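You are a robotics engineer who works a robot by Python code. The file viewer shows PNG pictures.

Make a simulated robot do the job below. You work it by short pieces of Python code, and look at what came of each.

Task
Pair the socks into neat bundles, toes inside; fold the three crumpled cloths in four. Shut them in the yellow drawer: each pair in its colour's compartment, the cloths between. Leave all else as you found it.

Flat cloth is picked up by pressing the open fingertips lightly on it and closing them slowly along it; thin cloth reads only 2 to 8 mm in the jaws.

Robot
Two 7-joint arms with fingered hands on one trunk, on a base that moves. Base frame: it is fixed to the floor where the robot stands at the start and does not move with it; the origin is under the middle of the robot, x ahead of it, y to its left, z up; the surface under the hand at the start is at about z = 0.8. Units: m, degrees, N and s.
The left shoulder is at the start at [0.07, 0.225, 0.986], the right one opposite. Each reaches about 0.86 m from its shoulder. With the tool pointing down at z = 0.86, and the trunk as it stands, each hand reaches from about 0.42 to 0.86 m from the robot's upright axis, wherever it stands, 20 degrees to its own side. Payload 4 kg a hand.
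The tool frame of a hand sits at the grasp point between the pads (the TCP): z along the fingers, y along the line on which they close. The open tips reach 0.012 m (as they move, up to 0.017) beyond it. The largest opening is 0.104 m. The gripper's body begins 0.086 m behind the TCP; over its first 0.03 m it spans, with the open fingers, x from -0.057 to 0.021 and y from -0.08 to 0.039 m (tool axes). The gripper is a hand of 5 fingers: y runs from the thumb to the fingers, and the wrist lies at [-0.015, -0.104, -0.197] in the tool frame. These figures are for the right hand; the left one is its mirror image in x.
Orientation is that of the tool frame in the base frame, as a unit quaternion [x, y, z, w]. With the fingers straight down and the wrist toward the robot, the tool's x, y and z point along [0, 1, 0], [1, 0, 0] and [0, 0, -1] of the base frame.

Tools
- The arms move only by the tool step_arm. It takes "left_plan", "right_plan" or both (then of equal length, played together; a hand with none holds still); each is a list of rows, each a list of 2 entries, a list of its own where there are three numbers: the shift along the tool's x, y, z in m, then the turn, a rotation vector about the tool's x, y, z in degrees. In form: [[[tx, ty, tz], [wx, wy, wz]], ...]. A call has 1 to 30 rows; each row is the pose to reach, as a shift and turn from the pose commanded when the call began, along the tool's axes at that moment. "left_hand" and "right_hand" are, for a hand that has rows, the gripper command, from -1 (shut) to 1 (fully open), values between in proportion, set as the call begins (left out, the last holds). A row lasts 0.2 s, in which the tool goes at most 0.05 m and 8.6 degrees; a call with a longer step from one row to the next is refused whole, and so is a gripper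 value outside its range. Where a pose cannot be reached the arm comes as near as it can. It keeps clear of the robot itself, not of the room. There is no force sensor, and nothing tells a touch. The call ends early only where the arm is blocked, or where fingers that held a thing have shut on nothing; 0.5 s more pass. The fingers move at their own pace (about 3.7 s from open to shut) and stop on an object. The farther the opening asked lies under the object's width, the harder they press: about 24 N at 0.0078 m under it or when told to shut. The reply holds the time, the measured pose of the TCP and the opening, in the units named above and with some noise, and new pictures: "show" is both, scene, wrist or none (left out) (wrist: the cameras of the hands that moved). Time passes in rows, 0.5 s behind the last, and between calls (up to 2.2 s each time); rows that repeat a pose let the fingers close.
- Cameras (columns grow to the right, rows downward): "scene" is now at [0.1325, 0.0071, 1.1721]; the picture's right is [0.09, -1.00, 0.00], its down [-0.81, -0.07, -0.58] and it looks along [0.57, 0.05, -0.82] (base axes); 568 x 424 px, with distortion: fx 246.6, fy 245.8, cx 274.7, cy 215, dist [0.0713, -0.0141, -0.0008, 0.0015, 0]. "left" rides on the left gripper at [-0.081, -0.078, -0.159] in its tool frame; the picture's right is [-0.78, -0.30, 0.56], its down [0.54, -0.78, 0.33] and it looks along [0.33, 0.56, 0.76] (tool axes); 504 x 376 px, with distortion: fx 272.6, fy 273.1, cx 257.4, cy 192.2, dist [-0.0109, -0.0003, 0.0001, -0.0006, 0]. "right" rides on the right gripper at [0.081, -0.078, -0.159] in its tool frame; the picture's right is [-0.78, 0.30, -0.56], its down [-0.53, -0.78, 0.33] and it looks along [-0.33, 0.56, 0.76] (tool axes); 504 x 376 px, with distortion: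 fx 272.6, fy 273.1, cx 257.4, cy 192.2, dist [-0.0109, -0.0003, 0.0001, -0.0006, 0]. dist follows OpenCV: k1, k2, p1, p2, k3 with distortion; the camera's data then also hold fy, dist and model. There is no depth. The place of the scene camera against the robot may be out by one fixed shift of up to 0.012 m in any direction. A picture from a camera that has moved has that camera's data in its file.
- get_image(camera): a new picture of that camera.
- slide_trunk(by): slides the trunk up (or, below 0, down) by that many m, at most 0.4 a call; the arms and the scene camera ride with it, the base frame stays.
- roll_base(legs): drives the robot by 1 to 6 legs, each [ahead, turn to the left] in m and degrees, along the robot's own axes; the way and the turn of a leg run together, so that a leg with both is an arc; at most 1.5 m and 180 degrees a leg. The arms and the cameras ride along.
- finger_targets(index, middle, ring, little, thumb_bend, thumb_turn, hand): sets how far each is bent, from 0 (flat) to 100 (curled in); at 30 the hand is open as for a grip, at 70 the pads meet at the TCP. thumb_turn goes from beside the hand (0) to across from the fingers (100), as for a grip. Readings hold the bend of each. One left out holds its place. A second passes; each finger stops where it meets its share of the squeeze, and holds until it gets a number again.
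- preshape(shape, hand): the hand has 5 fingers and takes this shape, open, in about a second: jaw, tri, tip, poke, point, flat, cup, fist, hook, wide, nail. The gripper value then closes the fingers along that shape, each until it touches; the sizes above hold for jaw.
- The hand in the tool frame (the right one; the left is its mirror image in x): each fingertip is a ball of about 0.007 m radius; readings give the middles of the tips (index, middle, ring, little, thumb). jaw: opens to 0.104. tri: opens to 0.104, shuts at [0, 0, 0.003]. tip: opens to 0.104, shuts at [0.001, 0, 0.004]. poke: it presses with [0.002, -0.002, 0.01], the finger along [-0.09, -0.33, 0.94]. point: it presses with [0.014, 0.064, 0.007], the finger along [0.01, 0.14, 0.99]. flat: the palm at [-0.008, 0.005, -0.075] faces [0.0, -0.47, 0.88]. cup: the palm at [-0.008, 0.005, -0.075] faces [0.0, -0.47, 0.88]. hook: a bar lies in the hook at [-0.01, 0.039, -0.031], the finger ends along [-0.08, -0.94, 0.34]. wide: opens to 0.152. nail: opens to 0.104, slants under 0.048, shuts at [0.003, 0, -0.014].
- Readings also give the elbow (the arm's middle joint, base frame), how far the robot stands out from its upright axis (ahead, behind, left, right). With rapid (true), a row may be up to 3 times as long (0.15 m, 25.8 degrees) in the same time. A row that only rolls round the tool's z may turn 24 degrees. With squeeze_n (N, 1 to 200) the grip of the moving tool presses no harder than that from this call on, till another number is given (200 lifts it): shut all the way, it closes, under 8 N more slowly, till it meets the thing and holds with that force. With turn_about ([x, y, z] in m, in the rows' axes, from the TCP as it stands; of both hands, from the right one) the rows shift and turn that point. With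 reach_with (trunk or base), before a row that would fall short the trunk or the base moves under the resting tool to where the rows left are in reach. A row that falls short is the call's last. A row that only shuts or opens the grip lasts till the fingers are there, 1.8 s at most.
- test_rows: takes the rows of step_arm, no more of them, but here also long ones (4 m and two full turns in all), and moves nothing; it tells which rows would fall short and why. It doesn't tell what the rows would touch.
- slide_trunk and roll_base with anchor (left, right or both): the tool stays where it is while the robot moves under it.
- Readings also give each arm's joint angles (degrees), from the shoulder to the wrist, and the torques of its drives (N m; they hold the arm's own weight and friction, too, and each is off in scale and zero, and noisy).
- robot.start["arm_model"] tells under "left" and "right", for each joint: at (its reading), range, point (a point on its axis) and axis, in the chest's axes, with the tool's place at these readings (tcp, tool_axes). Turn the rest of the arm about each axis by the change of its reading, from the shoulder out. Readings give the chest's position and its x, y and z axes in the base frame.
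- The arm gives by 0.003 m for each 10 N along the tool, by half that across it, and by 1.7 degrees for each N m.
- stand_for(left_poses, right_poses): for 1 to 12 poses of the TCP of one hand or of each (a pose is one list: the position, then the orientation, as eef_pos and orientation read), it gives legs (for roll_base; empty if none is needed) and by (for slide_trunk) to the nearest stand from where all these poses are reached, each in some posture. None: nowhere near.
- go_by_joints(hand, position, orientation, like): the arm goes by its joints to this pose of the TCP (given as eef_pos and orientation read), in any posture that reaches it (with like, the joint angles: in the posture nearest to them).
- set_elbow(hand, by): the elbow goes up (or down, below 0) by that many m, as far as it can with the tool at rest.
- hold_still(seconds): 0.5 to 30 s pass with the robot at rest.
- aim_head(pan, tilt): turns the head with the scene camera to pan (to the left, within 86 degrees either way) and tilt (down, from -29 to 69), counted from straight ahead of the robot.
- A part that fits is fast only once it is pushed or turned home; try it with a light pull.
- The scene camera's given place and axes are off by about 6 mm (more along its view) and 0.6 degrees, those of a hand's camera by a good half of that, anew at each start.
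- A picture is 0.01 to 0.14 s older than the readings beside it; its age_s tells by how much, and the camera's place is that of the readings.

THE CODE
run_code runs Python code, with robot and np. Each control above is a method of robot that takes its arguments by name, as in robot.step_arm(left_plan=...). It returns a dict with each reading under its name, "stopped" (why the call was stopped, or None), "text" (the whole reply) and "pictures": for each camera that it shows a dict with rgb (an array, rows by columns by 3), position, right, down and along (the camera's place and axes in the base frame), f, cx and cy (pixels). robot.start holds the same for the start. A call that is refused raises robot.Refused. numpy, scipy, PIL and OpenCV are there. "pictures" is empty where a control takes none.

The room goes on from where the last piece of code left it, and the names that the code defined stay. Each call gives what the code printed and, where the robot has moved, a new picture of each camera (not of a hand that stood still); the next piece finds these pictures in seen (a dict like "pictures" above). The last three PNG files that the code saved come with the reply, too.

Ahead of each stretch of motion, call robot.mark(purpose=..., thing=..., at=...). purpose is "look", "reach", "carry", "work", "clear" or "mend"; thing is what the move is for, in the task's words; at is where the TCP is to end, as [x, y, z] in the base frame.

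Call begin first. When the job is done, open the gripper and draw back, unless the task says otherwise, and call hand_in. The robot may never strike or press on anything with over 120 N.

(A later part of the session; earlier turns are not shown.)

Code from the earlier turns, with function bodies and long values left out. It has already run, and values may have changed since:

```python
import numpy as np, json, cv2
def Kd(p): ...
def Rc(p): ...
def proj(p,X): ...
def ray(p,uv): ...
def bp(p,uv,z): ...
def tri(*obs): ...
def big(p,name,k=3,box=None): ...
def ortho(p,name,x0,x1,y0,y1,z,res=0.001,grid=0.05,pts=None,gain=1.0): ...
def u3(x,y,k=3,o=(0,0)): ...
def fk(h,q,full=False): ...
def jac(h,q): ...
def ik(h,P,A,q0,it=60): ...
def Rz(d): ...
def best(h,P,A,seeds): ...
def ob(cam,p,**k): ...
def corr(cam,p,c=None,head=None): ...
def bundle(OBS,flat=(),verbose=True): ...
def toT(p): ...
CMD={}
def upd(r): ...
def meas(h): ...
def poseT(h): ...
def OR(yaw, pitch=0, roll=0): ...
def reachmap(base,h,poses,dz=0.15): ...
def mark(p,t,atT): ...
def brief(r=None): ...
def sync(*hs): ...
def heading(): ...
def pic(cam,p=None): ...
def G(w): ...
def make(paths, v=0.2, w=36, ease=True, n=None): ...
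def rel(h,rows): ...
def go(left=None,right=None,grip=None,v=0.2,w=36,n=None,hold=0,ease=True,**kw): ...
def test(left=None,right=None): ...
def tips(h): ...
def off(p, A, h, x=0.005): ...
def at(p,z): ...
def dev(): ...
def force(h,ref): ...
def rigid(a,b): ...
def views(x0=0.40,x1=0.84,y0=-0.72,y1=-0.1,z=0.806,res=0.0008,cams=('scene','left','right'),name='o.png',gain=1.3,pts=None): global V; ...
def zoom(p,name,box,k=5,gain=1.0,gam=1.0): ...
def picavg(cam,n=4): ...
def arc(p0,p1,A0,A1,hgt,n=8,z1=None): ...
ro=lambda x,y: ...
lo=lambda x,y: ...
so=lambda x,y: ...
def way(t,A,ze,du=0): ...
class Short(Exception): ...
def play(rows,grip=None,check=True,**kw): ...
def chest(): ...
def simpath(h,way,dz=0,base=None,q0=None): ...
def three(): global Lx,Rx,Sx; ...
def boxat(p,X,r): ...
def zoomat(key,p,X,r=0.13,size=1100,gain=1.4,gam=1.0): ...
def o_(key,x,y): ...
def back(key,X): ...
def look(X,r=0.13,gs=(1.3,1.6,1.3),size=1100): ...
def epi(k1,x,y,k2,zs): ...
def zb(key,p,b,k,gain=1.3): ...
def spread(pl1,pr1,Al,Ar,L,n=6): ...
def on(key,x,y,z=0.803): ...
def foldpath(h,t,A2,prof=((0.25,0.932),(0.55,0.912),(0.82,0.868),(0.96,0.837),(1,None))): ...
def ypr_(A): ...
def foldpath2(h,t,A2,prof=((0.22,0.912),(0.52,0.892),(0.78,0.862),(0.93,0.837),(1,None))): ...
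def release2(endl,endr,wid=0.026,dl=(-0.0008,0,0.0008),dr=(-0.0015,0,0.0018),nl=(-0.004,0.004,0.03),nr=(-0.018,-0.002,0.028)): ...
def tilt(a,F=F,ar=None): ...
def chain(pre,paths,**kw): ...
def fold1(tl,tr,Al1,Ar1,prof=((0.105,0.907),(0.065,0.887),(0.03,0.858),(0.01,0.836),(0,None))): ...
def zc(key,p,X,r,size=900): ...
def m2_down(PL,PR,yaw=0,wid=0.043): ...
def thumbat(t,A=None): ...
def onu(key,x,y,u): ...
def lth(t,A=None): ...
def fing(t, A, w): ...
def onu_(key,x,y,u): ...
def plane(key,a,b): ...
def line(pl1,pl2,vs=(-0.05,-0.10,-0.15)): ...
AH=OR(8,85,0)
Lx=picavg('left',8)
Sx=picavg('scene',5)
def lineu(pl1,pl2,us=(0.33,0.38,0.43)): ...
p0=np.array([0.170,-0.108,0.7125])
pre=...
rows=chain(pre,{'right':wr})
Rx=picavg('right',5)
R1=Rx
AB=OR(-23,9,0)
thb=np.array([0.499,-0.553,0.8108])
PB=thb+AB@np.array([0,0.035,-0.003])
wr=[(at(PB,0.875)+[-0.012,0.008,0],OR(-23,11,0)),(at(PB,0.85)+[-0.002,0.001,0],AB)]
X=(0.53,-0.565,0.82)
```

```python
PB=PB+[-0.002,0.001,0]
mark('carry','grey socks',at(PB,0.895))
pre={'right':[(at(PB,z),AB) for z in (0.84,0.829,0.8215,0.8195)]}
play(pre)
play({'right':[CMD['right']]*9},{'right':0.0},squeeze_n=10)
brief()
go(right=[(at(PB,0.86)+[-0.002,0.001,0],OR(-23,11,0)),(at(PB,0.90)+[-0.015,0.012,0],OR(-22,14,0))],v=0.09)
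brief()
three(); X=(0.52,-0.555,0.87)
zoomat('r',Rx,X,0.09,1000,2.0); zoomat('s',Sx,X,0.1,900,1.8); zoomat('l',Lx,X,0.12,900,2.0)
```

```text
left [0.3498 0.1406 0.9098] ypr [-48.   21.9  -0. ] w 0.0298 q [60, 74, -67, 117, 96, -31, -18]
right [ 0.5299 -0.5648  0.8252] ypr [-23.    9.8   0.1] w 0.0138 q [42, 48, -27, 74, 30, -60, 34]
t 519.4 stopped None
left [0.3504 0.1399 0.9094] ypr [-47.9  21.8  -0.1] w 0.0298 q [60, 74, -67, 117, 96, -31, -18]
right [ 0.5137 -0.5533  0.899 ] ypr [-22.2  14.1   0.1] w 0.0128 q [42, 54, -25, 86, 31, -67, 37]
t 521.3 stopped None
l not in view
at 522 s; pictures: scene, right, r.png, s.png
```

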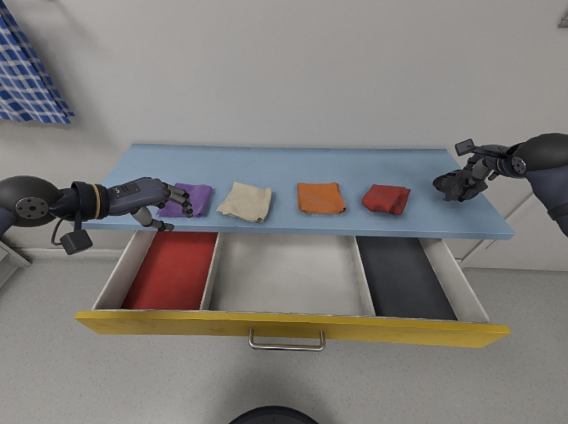

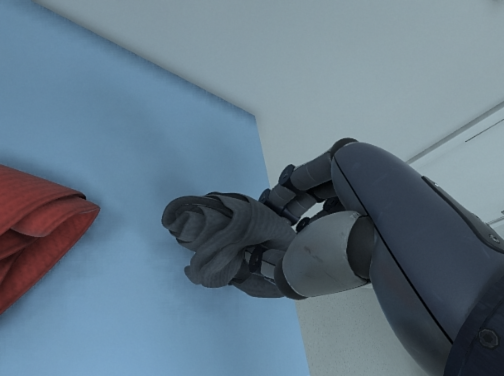

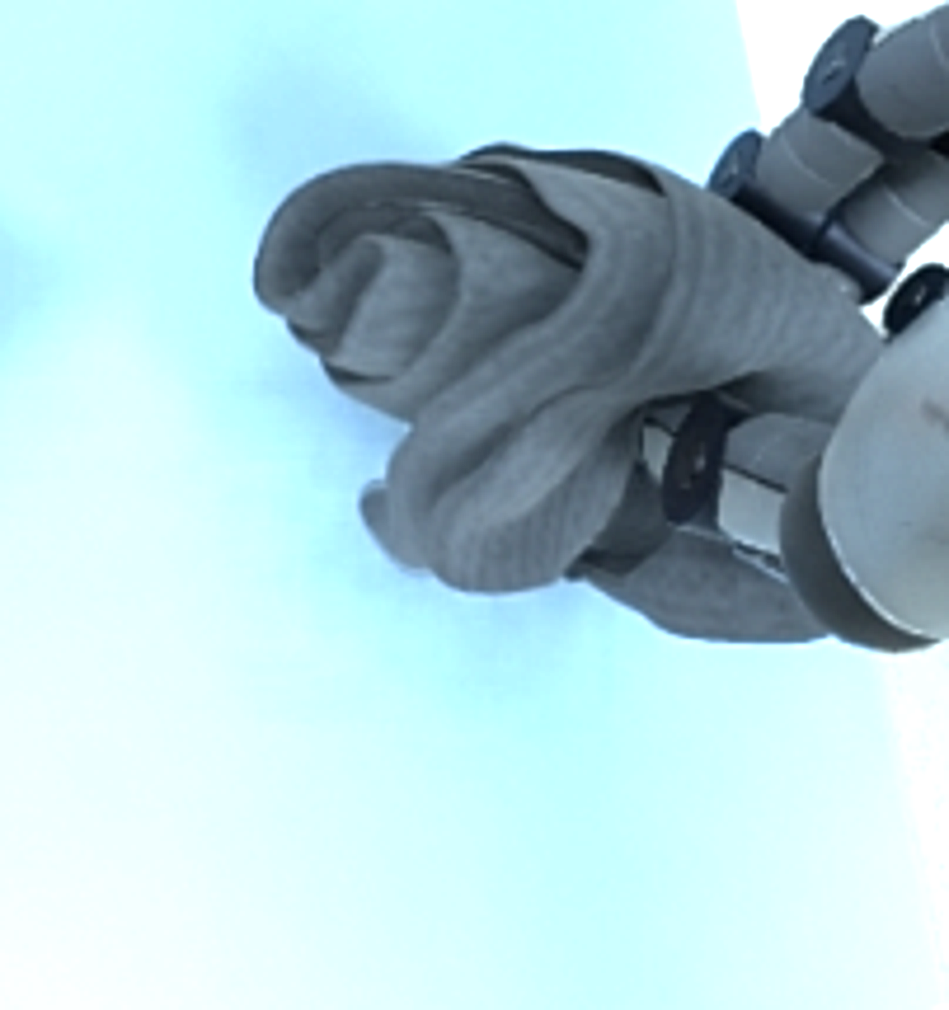

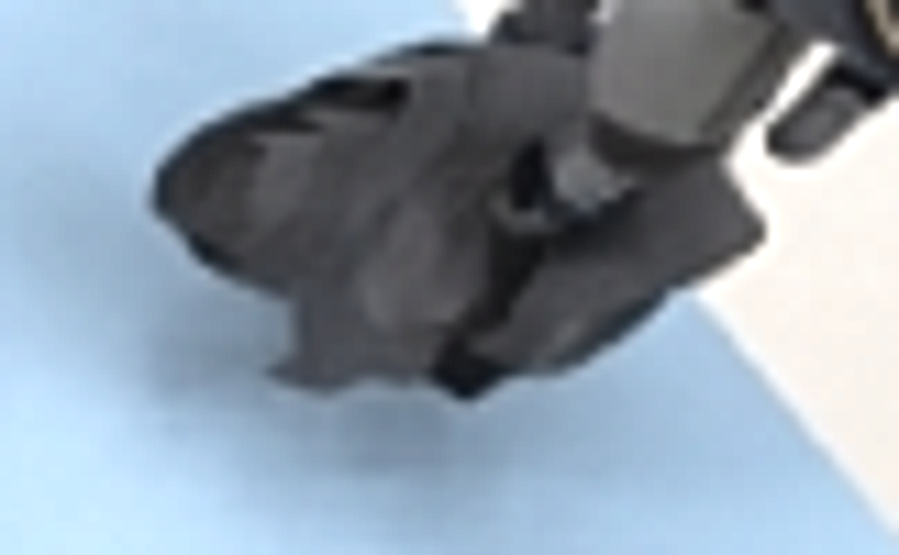

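```python
p,A=poseT('right')
for a,b in[((365,495),(272,372)),((255,280),(155,195)),((570,575),(465,395)),((480,590),(400,340))]:
    X_=tri(o_('r',*a),o_('s',*b)); print(X_,(X_[0]-p).round(3))
epi('s',765,235,'r',[0.84,0.86,0.88])
wr=[((0.455,-0.50,0.905),OR(-20,14,0)),((0.385,-0.43,0.885),OR(-16,14,0)),((0.368,-0.402,0.81),OR(-10,20,0)),((0.362,-0.40,0.76),OR(-8,24,0)),((0.335,-0.40,0.728),OR(-8,24,0)),((0.312,-0.40,0.711),OR(-8,20,0))]
test(right=wr)
```

```text
(array([ 0.5183, -0.5317,  0.8324]), [0.0002, 0.0002]) [ 0.005  0.022 -0.067]
(array([ 0.5336, -0.4932,  0.8743]), [0.0026, 0.0026]) [ 0.02   0.06  -0.025]
(array([ 0.5045, -0.5678,  0.8387]), [0.0009, 0.0009]) [-0.009 -0.015 -0.06 ]
(array([ 0.4918, -0.5323,  0.8674]), [0.0008, 0.0008]) [-0.022  0.021 -0.032]
[ 0.565 -0.664  0.84 ] [('r', [872.0, 348.0])]
[ 0.54 -0.64  0.86] [('r', [880.0, 394.0])]
[ 0.516 -0.615  0.88 ] [('r', [890.0, 455.0])]
every row is in reach
right fingertips at the last pose, as now bent (base frame): [[0.417, -0.305, 0.712], [0.417, -0.322, 0.712], [0.412, -0.339, 0.714], [0.412, -0.354, 0.726], [0.393, -0.313, 0.705]]
at 522 s; pictures: scene
```

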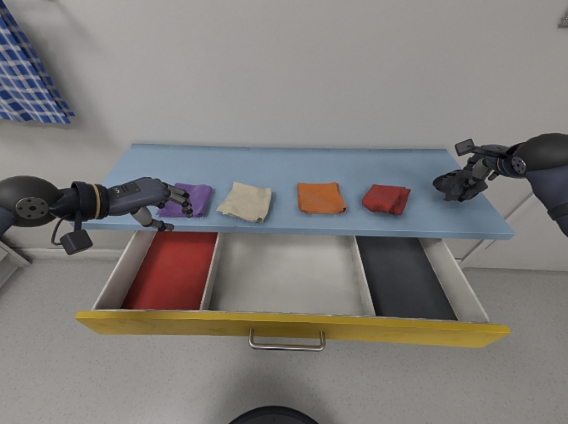

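```python
wr=[((0.445,-0.525,0.905),OR(-21,13,0)),((0.385,-0.445,0.885),OR(-18,12,0)),((0.371,-0.412,0.81),OR(-12,16,0)),((0.365,-0.41,0.755),OR(-8,20,0)),((0.338,-0.41,0.726),OR(-8,20,0)),((0.313,-0.41,0.7105),OR(-8,16,0))]
mark('carry','grey socks',wr[-1][0])
r1=make({'right':wr[:3]},0.16,30,True,None)
rows=chain(r1,{'right':wr[3:]},v=0.07)
play(rows)
brief()
three(); X=(0.33,-0.41,0.71)
zoomat('r',Rx,X,0.09,1000,2.0); zoomat('s',Sx,X,0.13,900,1.8); zoomat('l',Lx,X,0.13,900,2.0)
```

```text
left [0.3504 0.14   0.9096] ypr [-48.   21.8   0. ] w 0.0298 q [60, 74, -67, 117, 96, -31, -18]
right [ 0.3137 -0.4104  0.7103] ypr [-8.  16.3  0.3] w 0.0115 q [-9, 61, -25, 121, -4, -51, 73]
t 526.3 stopped None
at 527 s; pictures: scene, right, r.png, s.png, l.png
```

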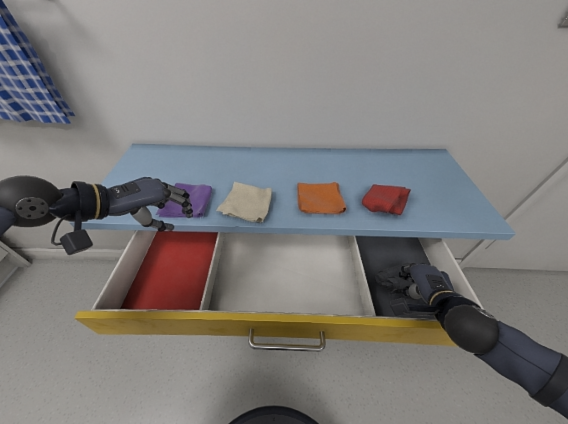

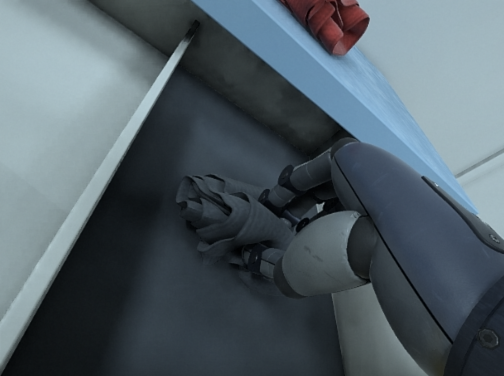

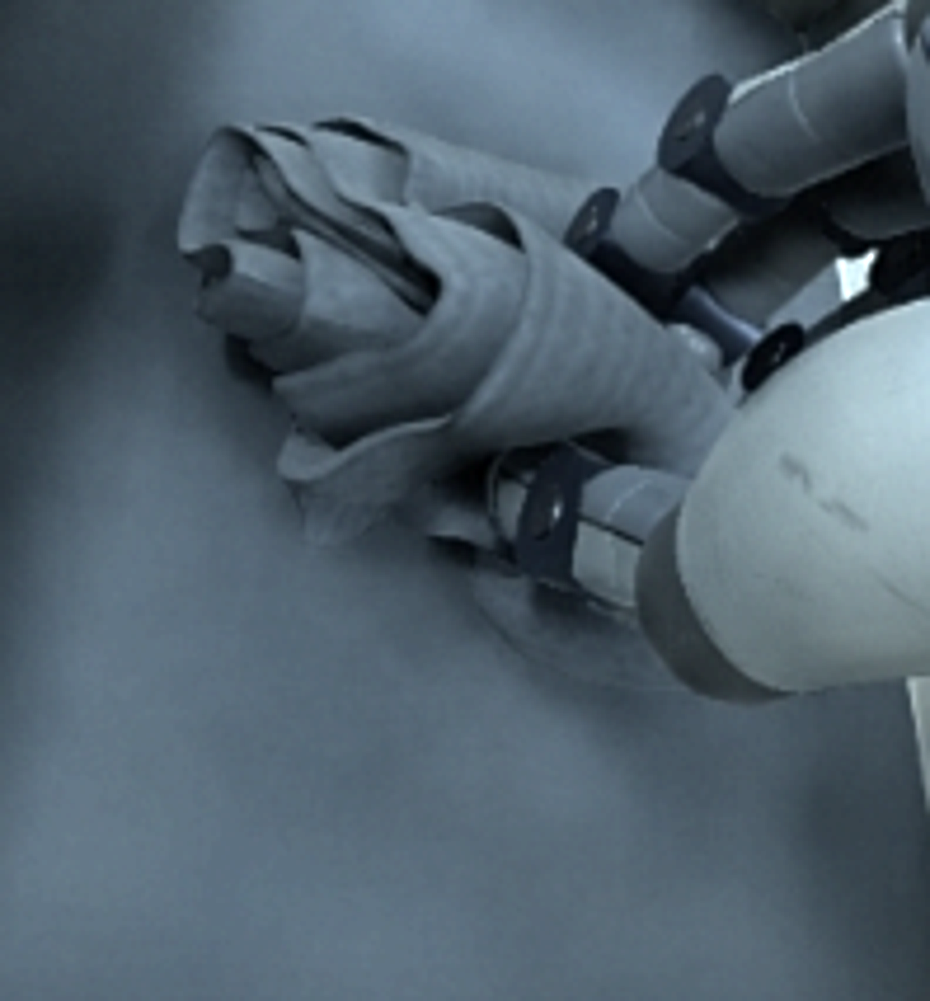

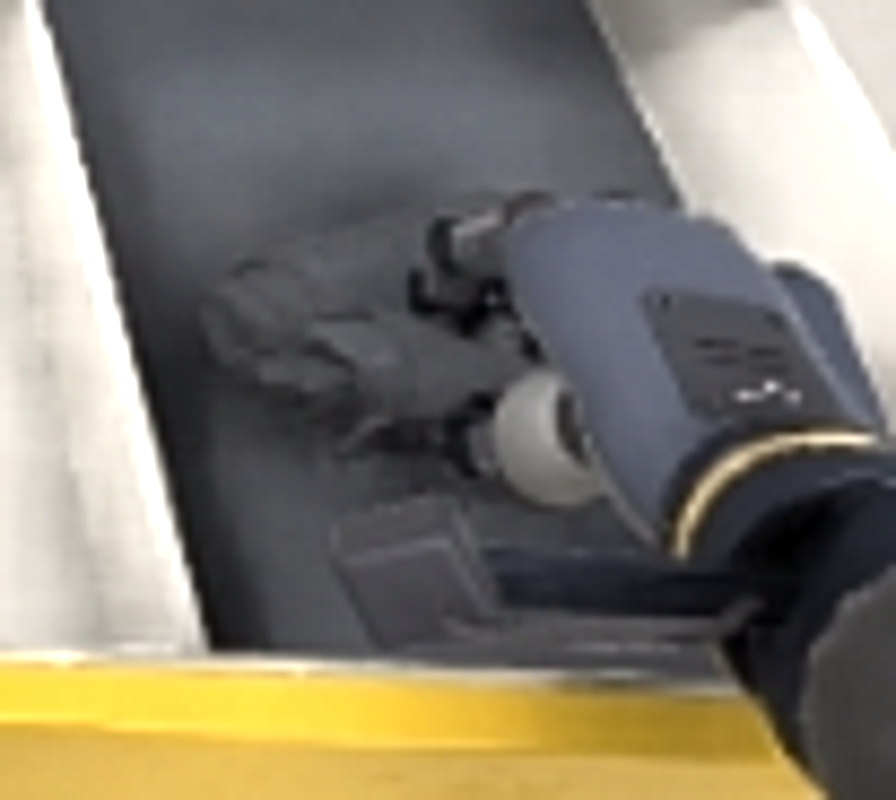

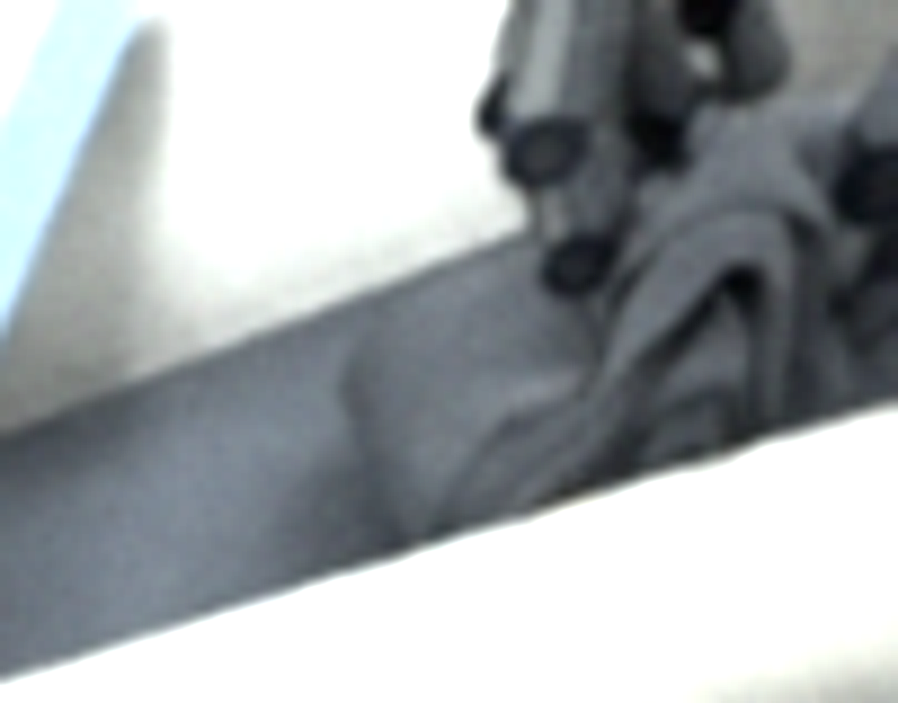

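```python
p0,A0=CMD['right']
pre={'right':[(p0+np.array([-0.0005,0,0.0012])*k,A0) for k in range(1,8)]}
rows=chain(pre,{'right':[(p0+[-0.004,0,0.05],OR(-8,15,0)),((0.325,-0.385,0.83),OR(-14,12,0))]},v=0.12)
mark('clear','grey socks',(0.325,-0.385,0.83))
play(rows,{'right':0.055})
brief()
three(); X=(0.33,-0.41,0.70)
zoomat('r',Rx,X,0.09,1000,2.4); zoomat('s',Sx,X,0.11,900,2.0); zoomat('l',Lx,X,0.11,900,2.0)
```

```text
left [0.3503 0.1399 0.9097] ypr [-48.   21.8   0. ] w 0.0298 q [60, 74, -67, 117, 96, -31, -18]
right [ 0.3248 -0.3853  0.8292] ypr [-13.8  11.9  -0.3] w 0.0547 q [10, 61, -24, 134, 17, -80, 64]
t 530.6 stopped None
at 531 s; pictures: scene, right, r.png, s.png, l.png
```

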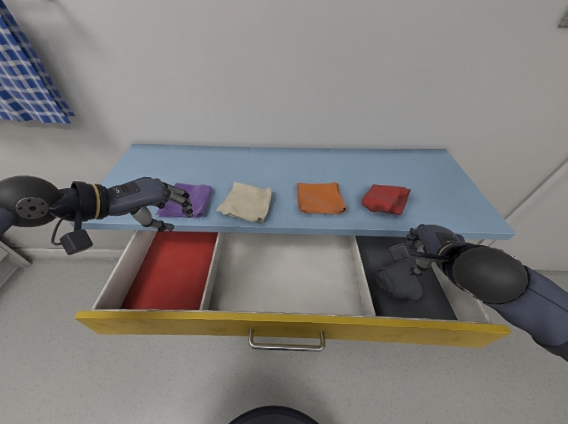

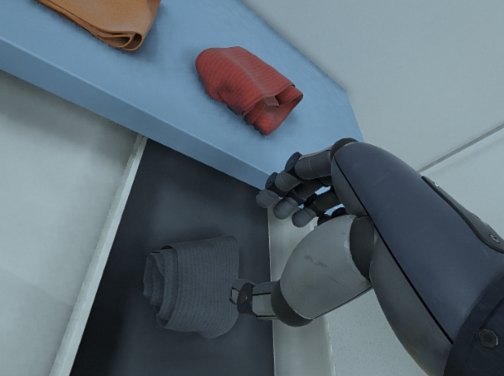

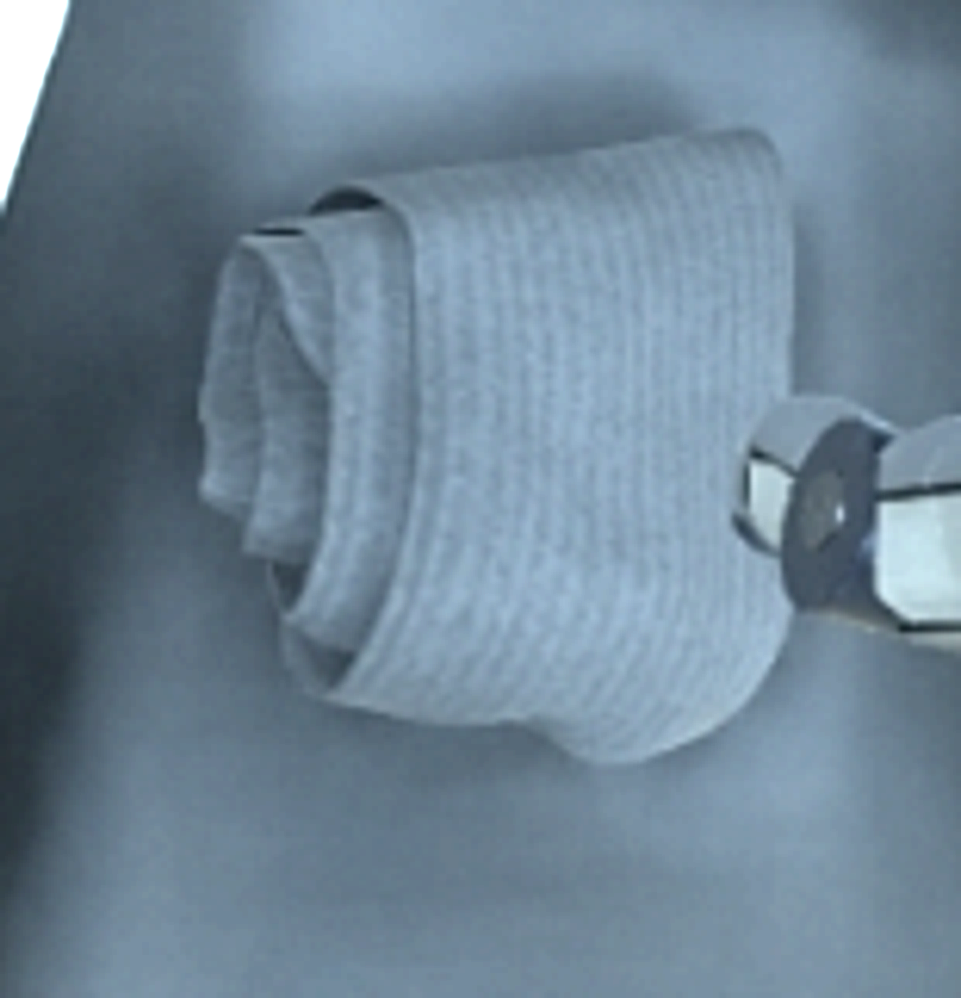

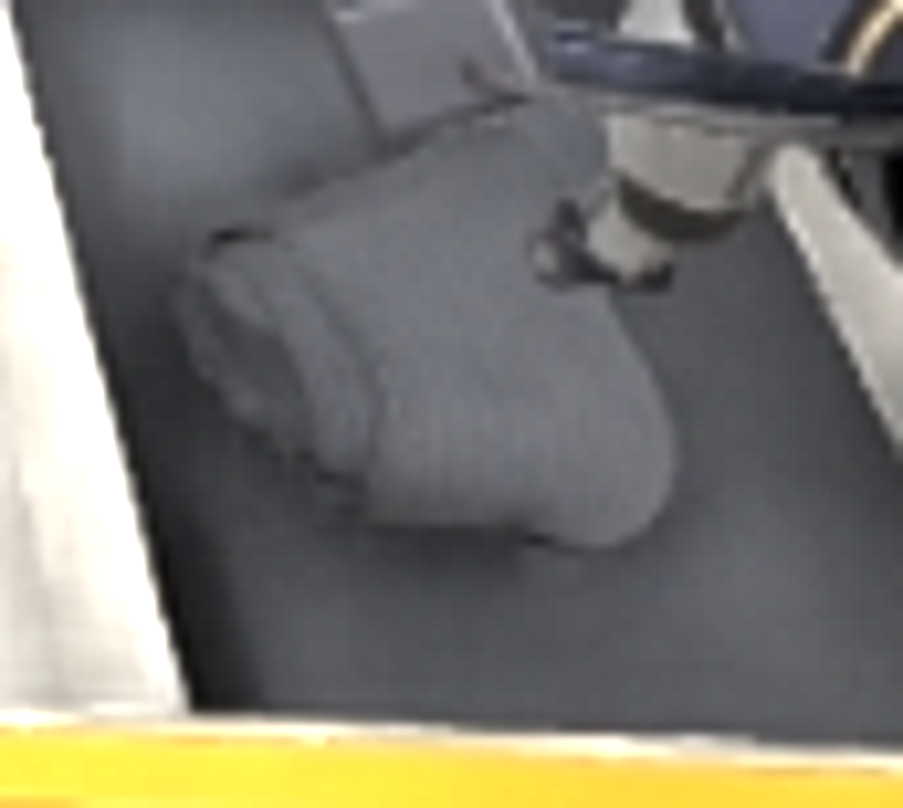

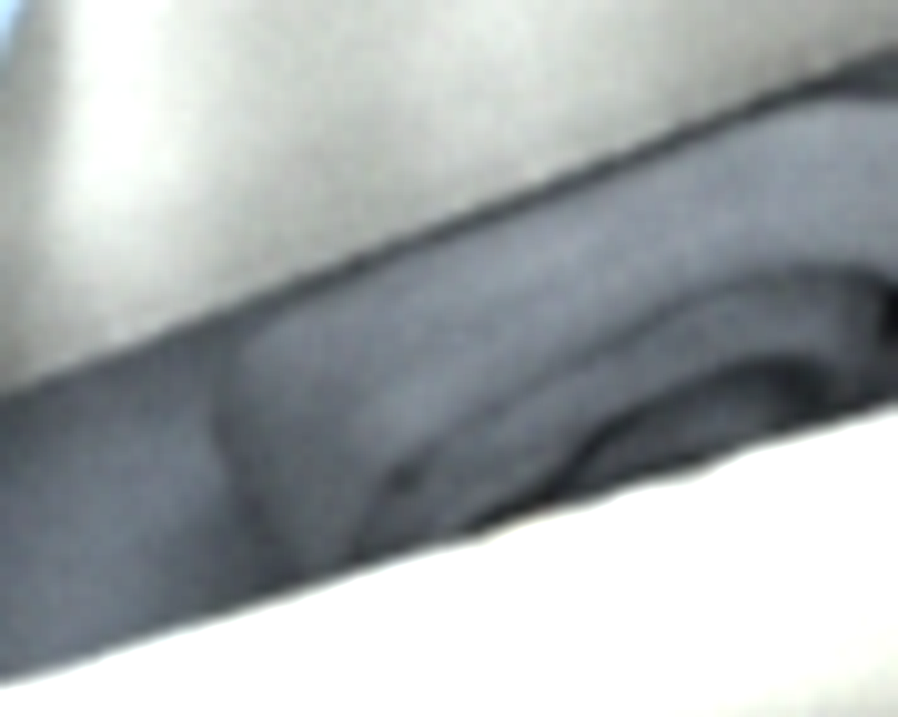

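```python
X=(0.52,-0.385,0.82)
zoomat('r',Rx,X,0.085,1000,1.8); zoomat('s',Sx,X,0.085,900,1.6); zoomat('q',R1,X,0.085,1000,1.6)
```

```text
at 531 s; pictures: r.png, s.png, q.png
```

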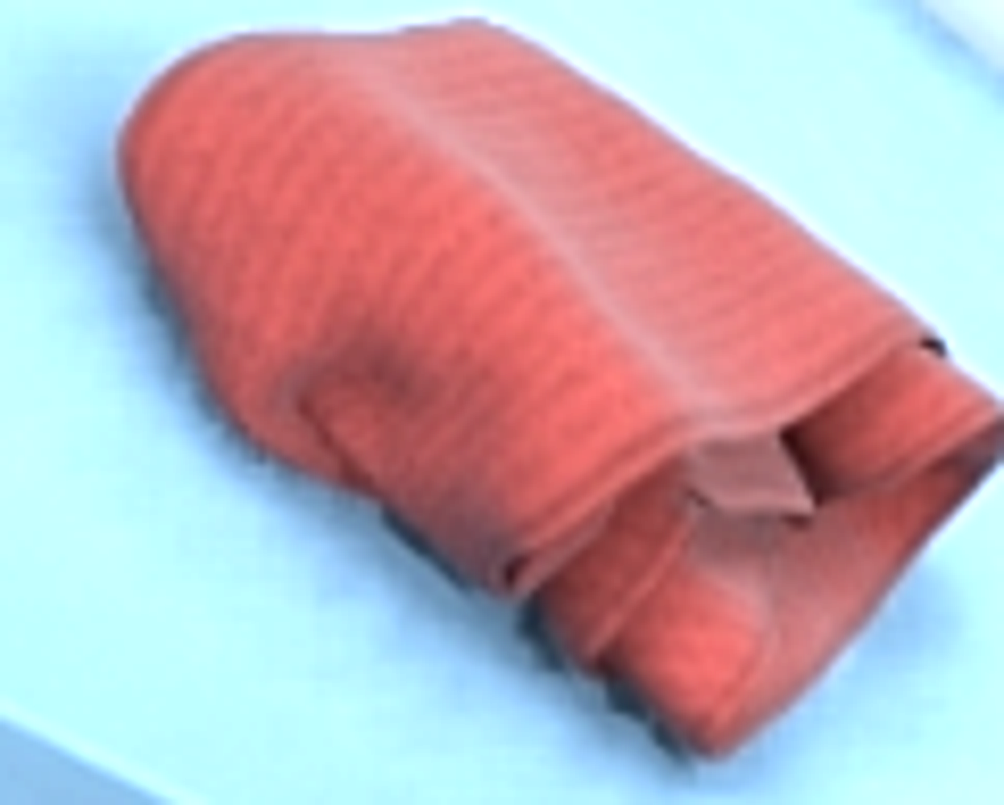

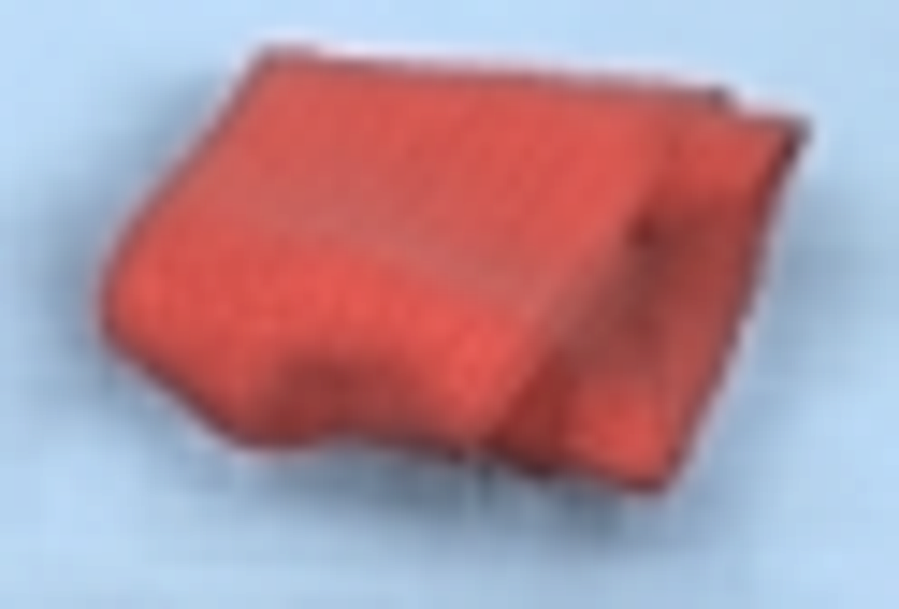

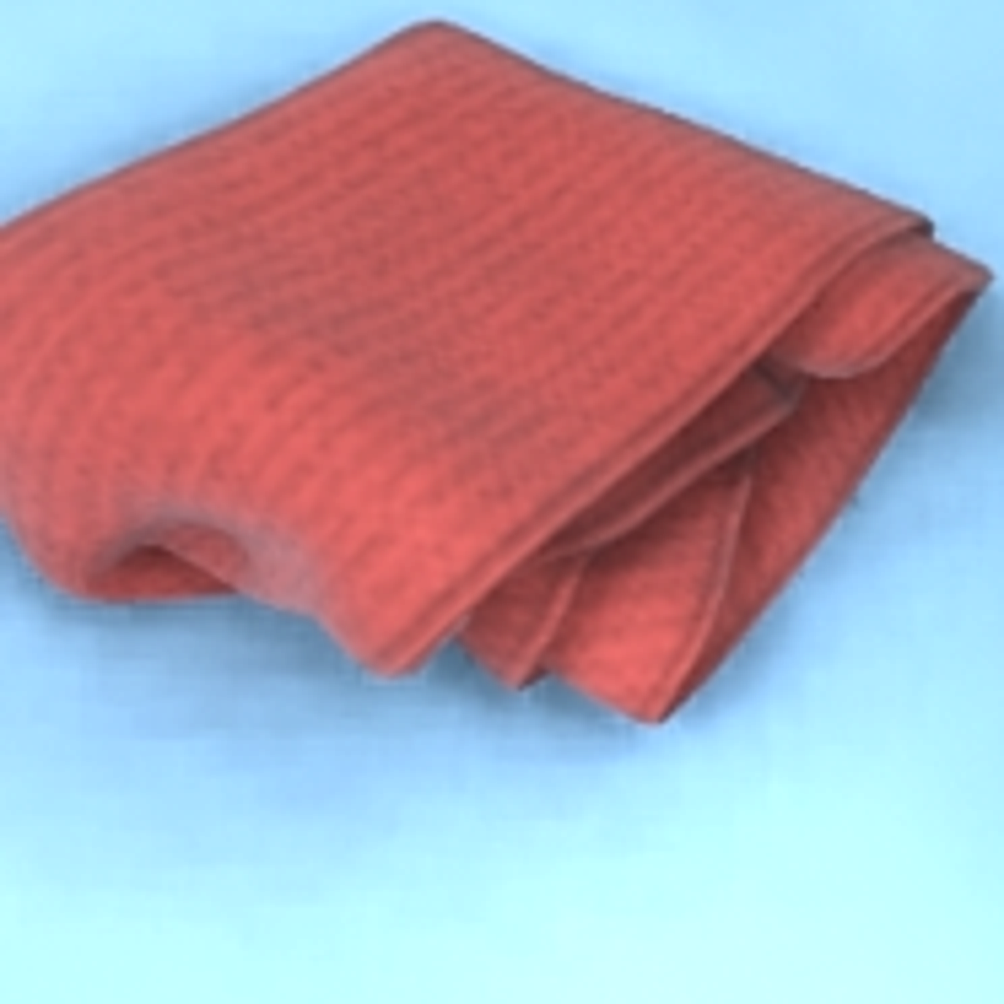

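```python
for nm,ob in dict(FRbot=[('r',715,755),('s',655,490),('q',655,720)],FRtop=[('r',510,592),('q',390,675)],FL=[('r',250,440),('s',245,442),('q',85,595)],BL=[('r',470,20),('s',265,48),('q',435,20)],BR=[('r',940,345),('s',725,97),('q',930,225)],dent=[('r',305,405),('q',165,545)]).items():
    print(nm,tri(*[o_(*o) for o in ob]))
print(tri(o_('r',120,160),o_('s',102,310)),tri(o_('r',690,415),o_('s',535,320)))
```

```text
FRbot (array([ 0.4757, -0.4144,  0.8102]), [0.0022, 0.0023, 0.0003])
FRtop (array([ 0.4781, -0.3792,  0.8137]), [0.0008, 0.0008])
FL (array([ 0.4909, -0.3436,  0.805 ]), [0.0019, 0.0023, 0.0009])
BL (array([ 0.5884, -0.3625,  0.8248]), [0.0009, 0.0007, 0.0012])
BR (array([ 0.56  , -0.4427,  0.8389]), [0.0013, 0.0018, 0.0027])
dent (array([ 0.4955, -0.35  ,  0.8102]), [0.0001, 0.0001])
(array([ 0.5259, -0.3206,  0.8083]), [0.0001, 0.0001]) (array([ 0.4927, -0.3869,  0.8397]), [0.0019, 0.0019])
at 531 s; pictures: none, as the robot has not moved
```

```python
AB=OR(-35,9,0); thb=np.array([0.4745,-0.3525,0.8125]); PB=thb+AB@np.array([0,0.035,-0.003]); print(PB)
wr=[((0.41,-0.372,0.875),OR(-25,10,0)),(at(PB,0.872)+[-0.012,0.007,0],AB),(at(PB,0.845),AB)]
mark('reach','red socks',PB)
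r1=make({'right':wr},0.16,36,True,None)
rows={'right':r1['right']+[(at(PB,z),AB) for z in (0.834,0.825,PB[2])]}
play(rows)
brief(); print(tips('right').round(4))
three(); X=(0.515,-0.38,0.82)
zoomat('r',Rx,X,0.08,1000,1.8); zoomat('s',Sx,X,0.09,900,1.6); zoomat('l',Lx,X,0.09,900,1.8)
```

```text
[ 0.50243291 -0.37205884  0.82093827]
left [0.3503 0.1401 0.9096] ypr [-48.   21.8  -0.1] w 0.0298 q [60, 74, -67, 117, 96, -31, -18]
right [ 0.5031 -0.3718  0.8212] ypr [-35.2   9.2  -0. ] w 0.0544 q [43, 32, -38, 91, 7, -90, 63]
t 533.2 stopped None
[[ 0.5349 -0.3868  0.8228]
 [ 0.5256 -0.4018  0.8225]
 [ 0.5158 -0.414   0.8267]
 [ 0.507  -0.4268  0.8382]
 [ 0.4746 -0.3518  0.8129]]
at 533 s; pictures: scene, right, r.png, s.png, l.png
```

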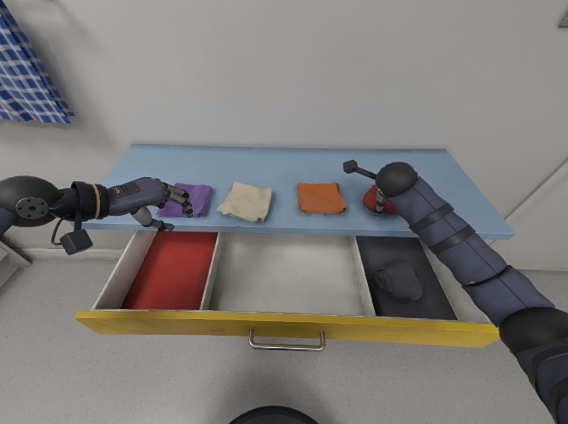

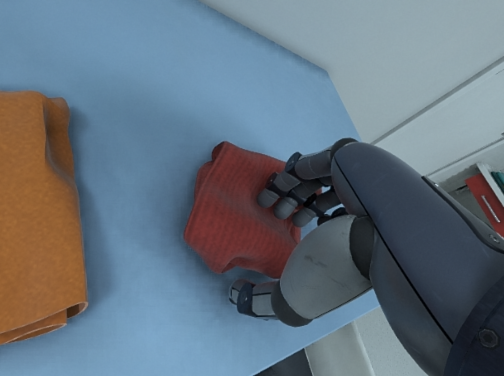

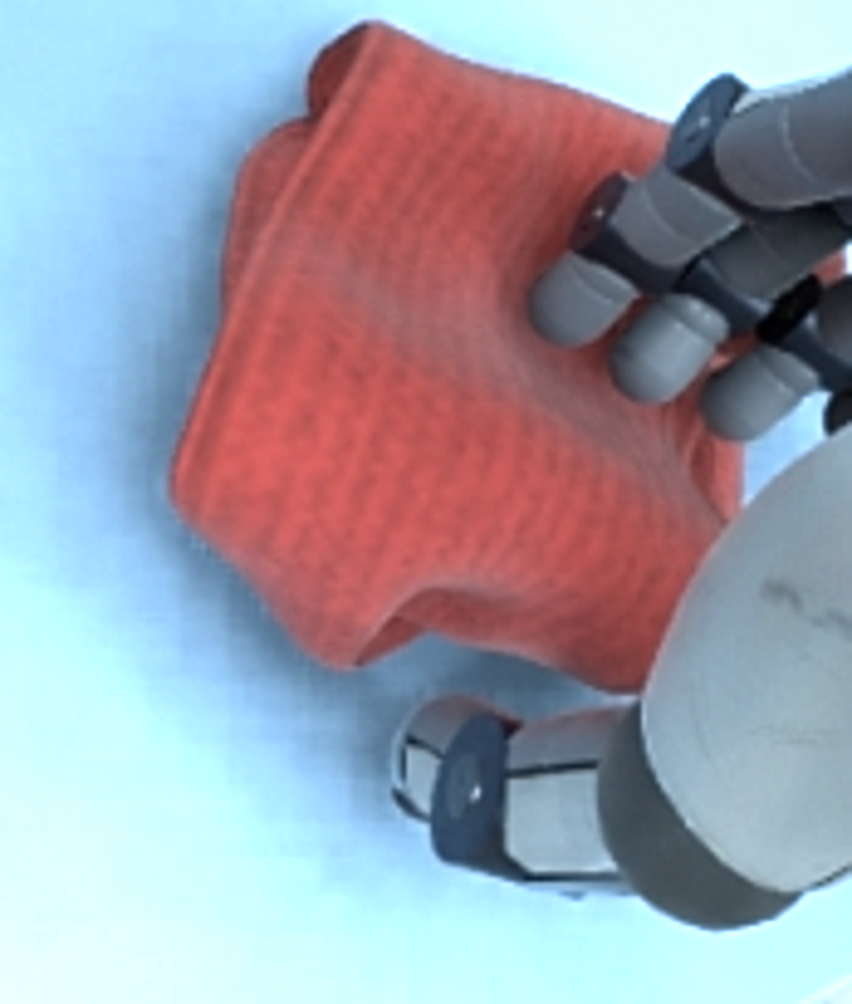

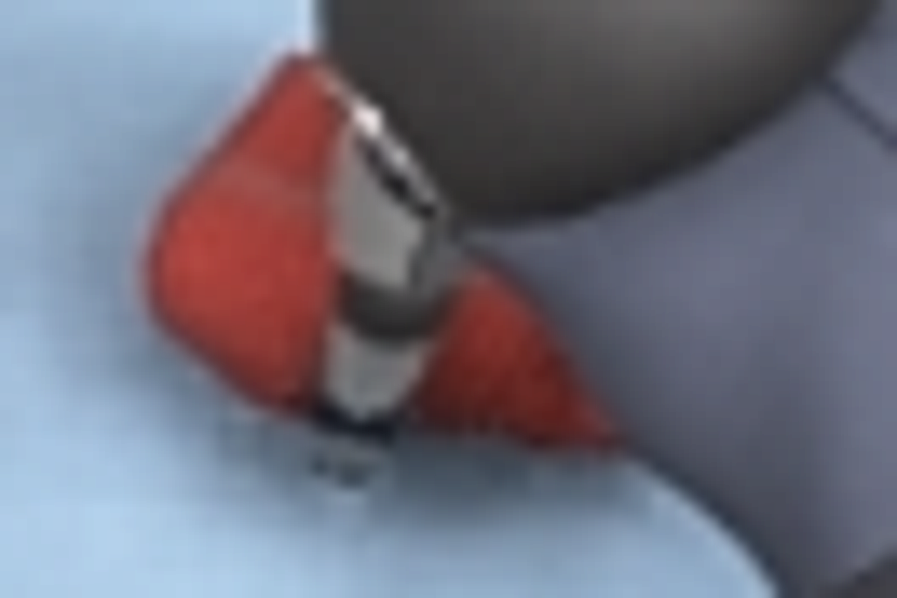

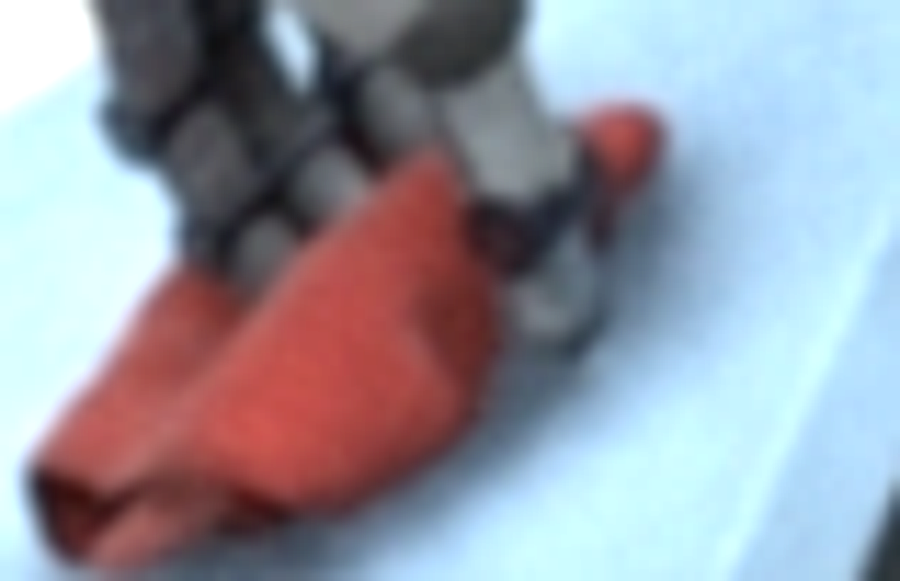

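```python
PB=at(PB,0.8192)
mark('carry','red socks',at(PB,0.90))
play({'right':[(PB,AB)]*9},{'right':0.0},squeeze_n=10)
brief()
go(right=[(at(PB,0.86)+[-0.002,0.001,0],OR(-35,11,0)),(at(PB,0.905)+[-0.015,0.02,0],OR(-31,15,0))],v=0.09)
brief()
three(); X=(0.50,-0.36,0.87)
zoomat('r',Rx,X,0.09,1000,1.8); zoomat('s',Sx,X,0.1,900,1.6); zoomat('l',Lx,X,0.1,900,1.8)
```

```text
left [0.3499 0.1403 0.9097] ypr [-48.   21.9  -0. ] w 0.0298 q [60, 74, -67, 117, 96, -31, -18]
right [ 0.5037 -0.3717  0.8223] ypr [-35.3   9.5   0.1] w 0.0048 q [43, 32, -38, 91, 6, -90, 64]
t 535.4 stopped None
left [0.3506 0.14   0.9096] ypr [-48.   21.8  -0.1] w 0.0298 q [60, 74, -67, 117, 96, -31, -18]
right [ 0.4873 -0.3518  0.9044] ypr [-31.1  14.8   0.1] w 0.0032 q [47, 33, -37, 103, 6, -98, 60]
t 537.5 stopped None
at 538 s; pictures: scene, right, r.png, s.png, l.png
```

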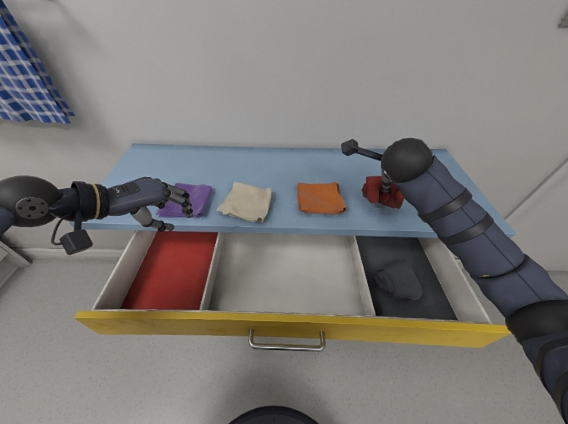

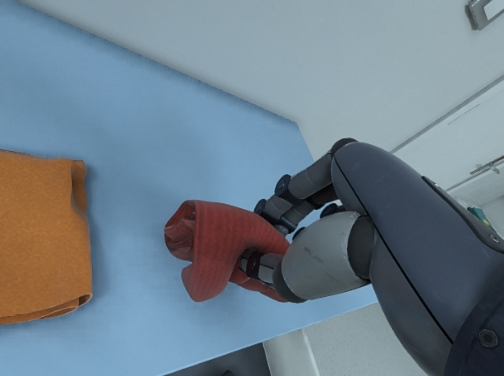

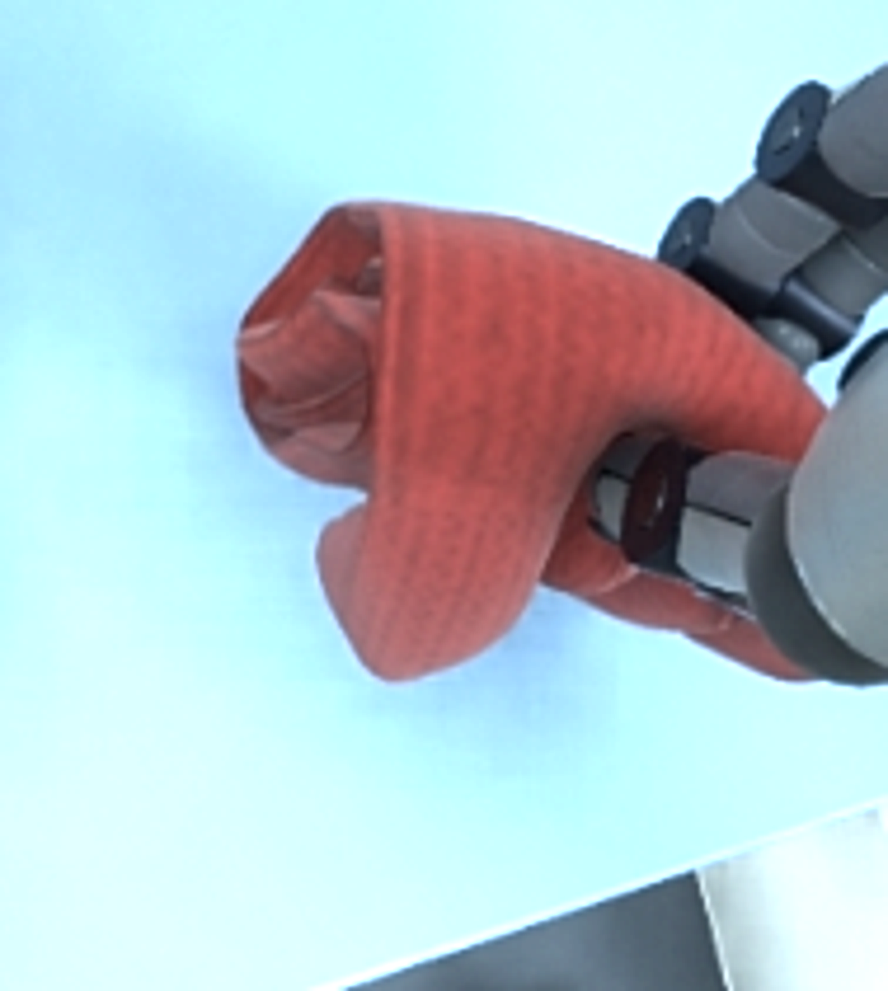

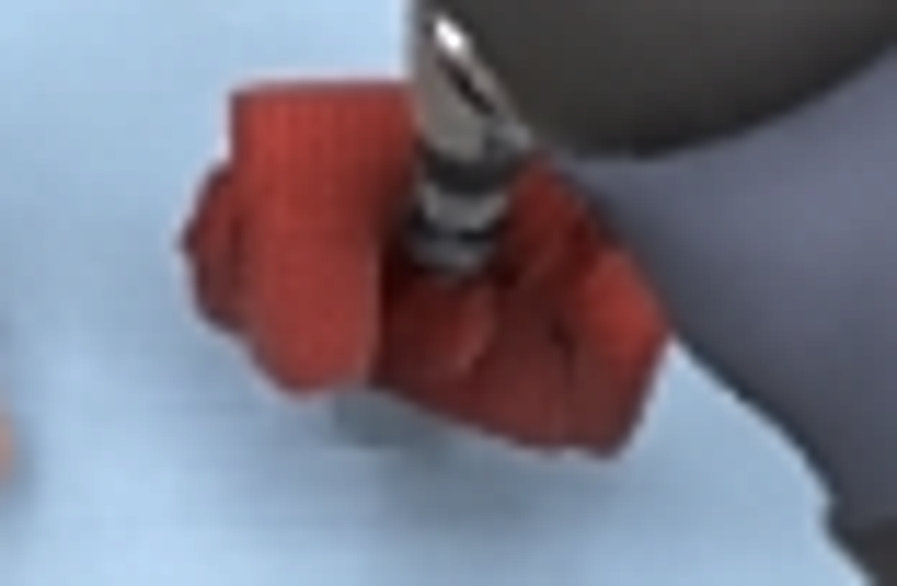

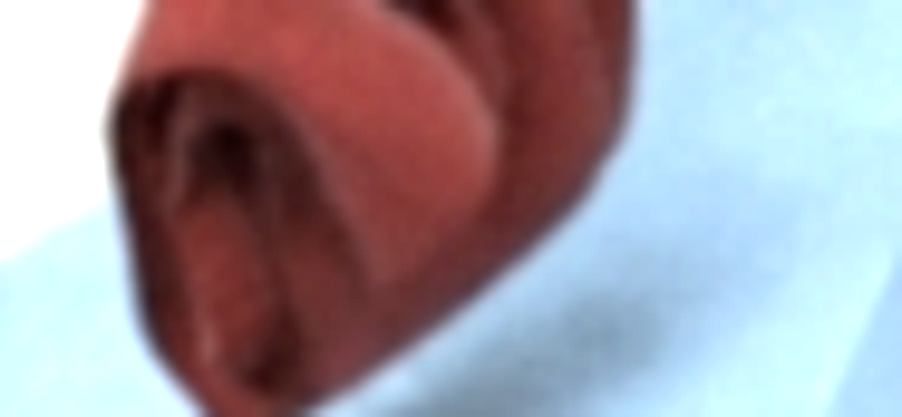

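```python
wr=[((0.40,-0.27,0.905),OR(-18,16,0)),((0.355,-0.02,0.875),OR(5,20,0)),((0.358,0.19,0.84),OR(20,24,0)),((0.365,0.228,0.785),OR(22,26,0))]
wl=[((0.345,0.24,0.92),OR(-48,20,0)),((0.33,0.39,0.925),OR(-52,15,0)),((0.325,0.42,0.92),OR(-55,12,0)),((0.325,0.42,0.92),OR(-55,12,0))]
wr2=[((0.362,0.226,0.757),OR(22,26,0)),((0.335,0.216,0.727),OR(22,24,0)),((0.310,0.206,0.7075),OR(22,17,0))]
mark('carry','red socks',wr2[-1][0])
r1=make({'right':wr,'left':wl},0.18,30,True,None)
rows=chain(r1,{'right':wr2,'left':[wl[-1]]*3},v=0.07); print(len(rows['right']))
play(rows)
brief()
three(); X=(0.33,0.21,0.71)
zoomat('r',Rx,X,0.09,1000,1.8); zoomat('s',Sx,X,0.13,900,1.6); zoomat('l',Lx,X,0.1,900,1.8)
```

```text
29
Traceback (most recent call last):
  File "code225", line 7, in <module>
    play(rows)
    ~~~~^^^^^^
  File "code46", line 8, in play
    if 'every row is in reach' not in t: raise Short(t)
                                         ^^^^^^^^^^^^^^
Short: right hand would fall short: row 19, 20, 21, 22, 23, 24, 25, 26, 27, 28, 29 (row 19: the arm would meet the robot's body; short by 0.021 m and 1.0 degrees; the last pose is in reach with the trunk moved by -0.1 m; with reach_with the robot looks for a place from which the rows are in reach)
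left fingertips at the last pose, as now bent (base frame): [[0.226, 0.464, 0.92], [0.237, 0.479, 0.92], [0.217, 0.518, 0.973], [0.222, 0.527, 0.978], [0.198, 0.501, 0.912]]
right fingertips at the last pose, as now bent (base frame): [[0.257, 0.286, 0.705], [0.266, 0.271, 0.705], [0.27, 0.255, 0.706], [0.276, 0.239, 0.719], [0.241, 0.267, 0.699]]
at 538 s; pictures: scene
```

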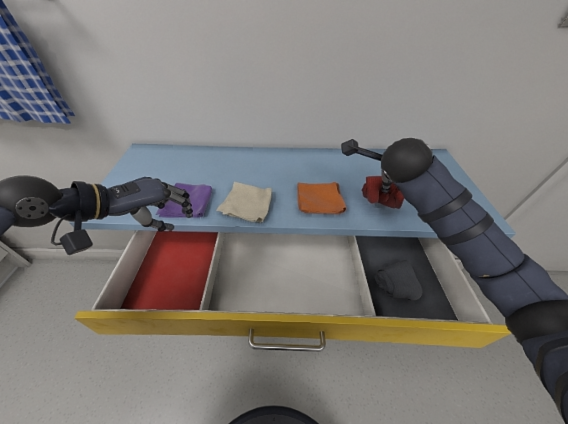

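```python
def redpath(yaw,roll,end):
    d=Rz(yaw)@np.array([1,0,0]); e=np.array(end,float)
    a=[((0.40,-0.27,0.905),OR(-14,16,0)),((0.35,-0.02,0.875),OR(yaw*0.45,20,roll*0.5)),(at(e+d*0.05,0.84)+[0,-0.035,0],OR(yaw-4,24,roll)),(at(e+d*0.058,0.785),OR(yaw,26,roll))]
    b=[(at(e+d*0.055,0.757),OR(yaw,26,roll)),(at(e+d*0.027,0.727),OR(yaw,24,roll)),(e,OR(yaw,18,roll*0.7))]
    return a,b
for yaw,roll,end in[(45,5,(0.315,0.19,0.7075)),(60,5,(0.32,0.18,0.7075)),(75,5,(0.335,0.172,0.7075))]:
    a,b=redpath(yaw,roll,end)
    r1=make({'right':a,'left':wl},0.18,30,True,None); rows=chain(r1,{'right':b,'left':[wl[-1]]*3},v=0.07)
    N=len(rows['right']); idx=sorted(set(np.linspace(0,N-1,min(N,30)).round().astype(int)))
    print(yaw,N,robot.test_rows(**{h+'_plan':rel(h,[rows[h][i] for i in idx]) for h in rows})['text'].split('\n')[0])
```

```text
45 29 every row is in reach
60 29 every row is in reach
75 30 every row is in reach
at 538 s; pictures: scene
```

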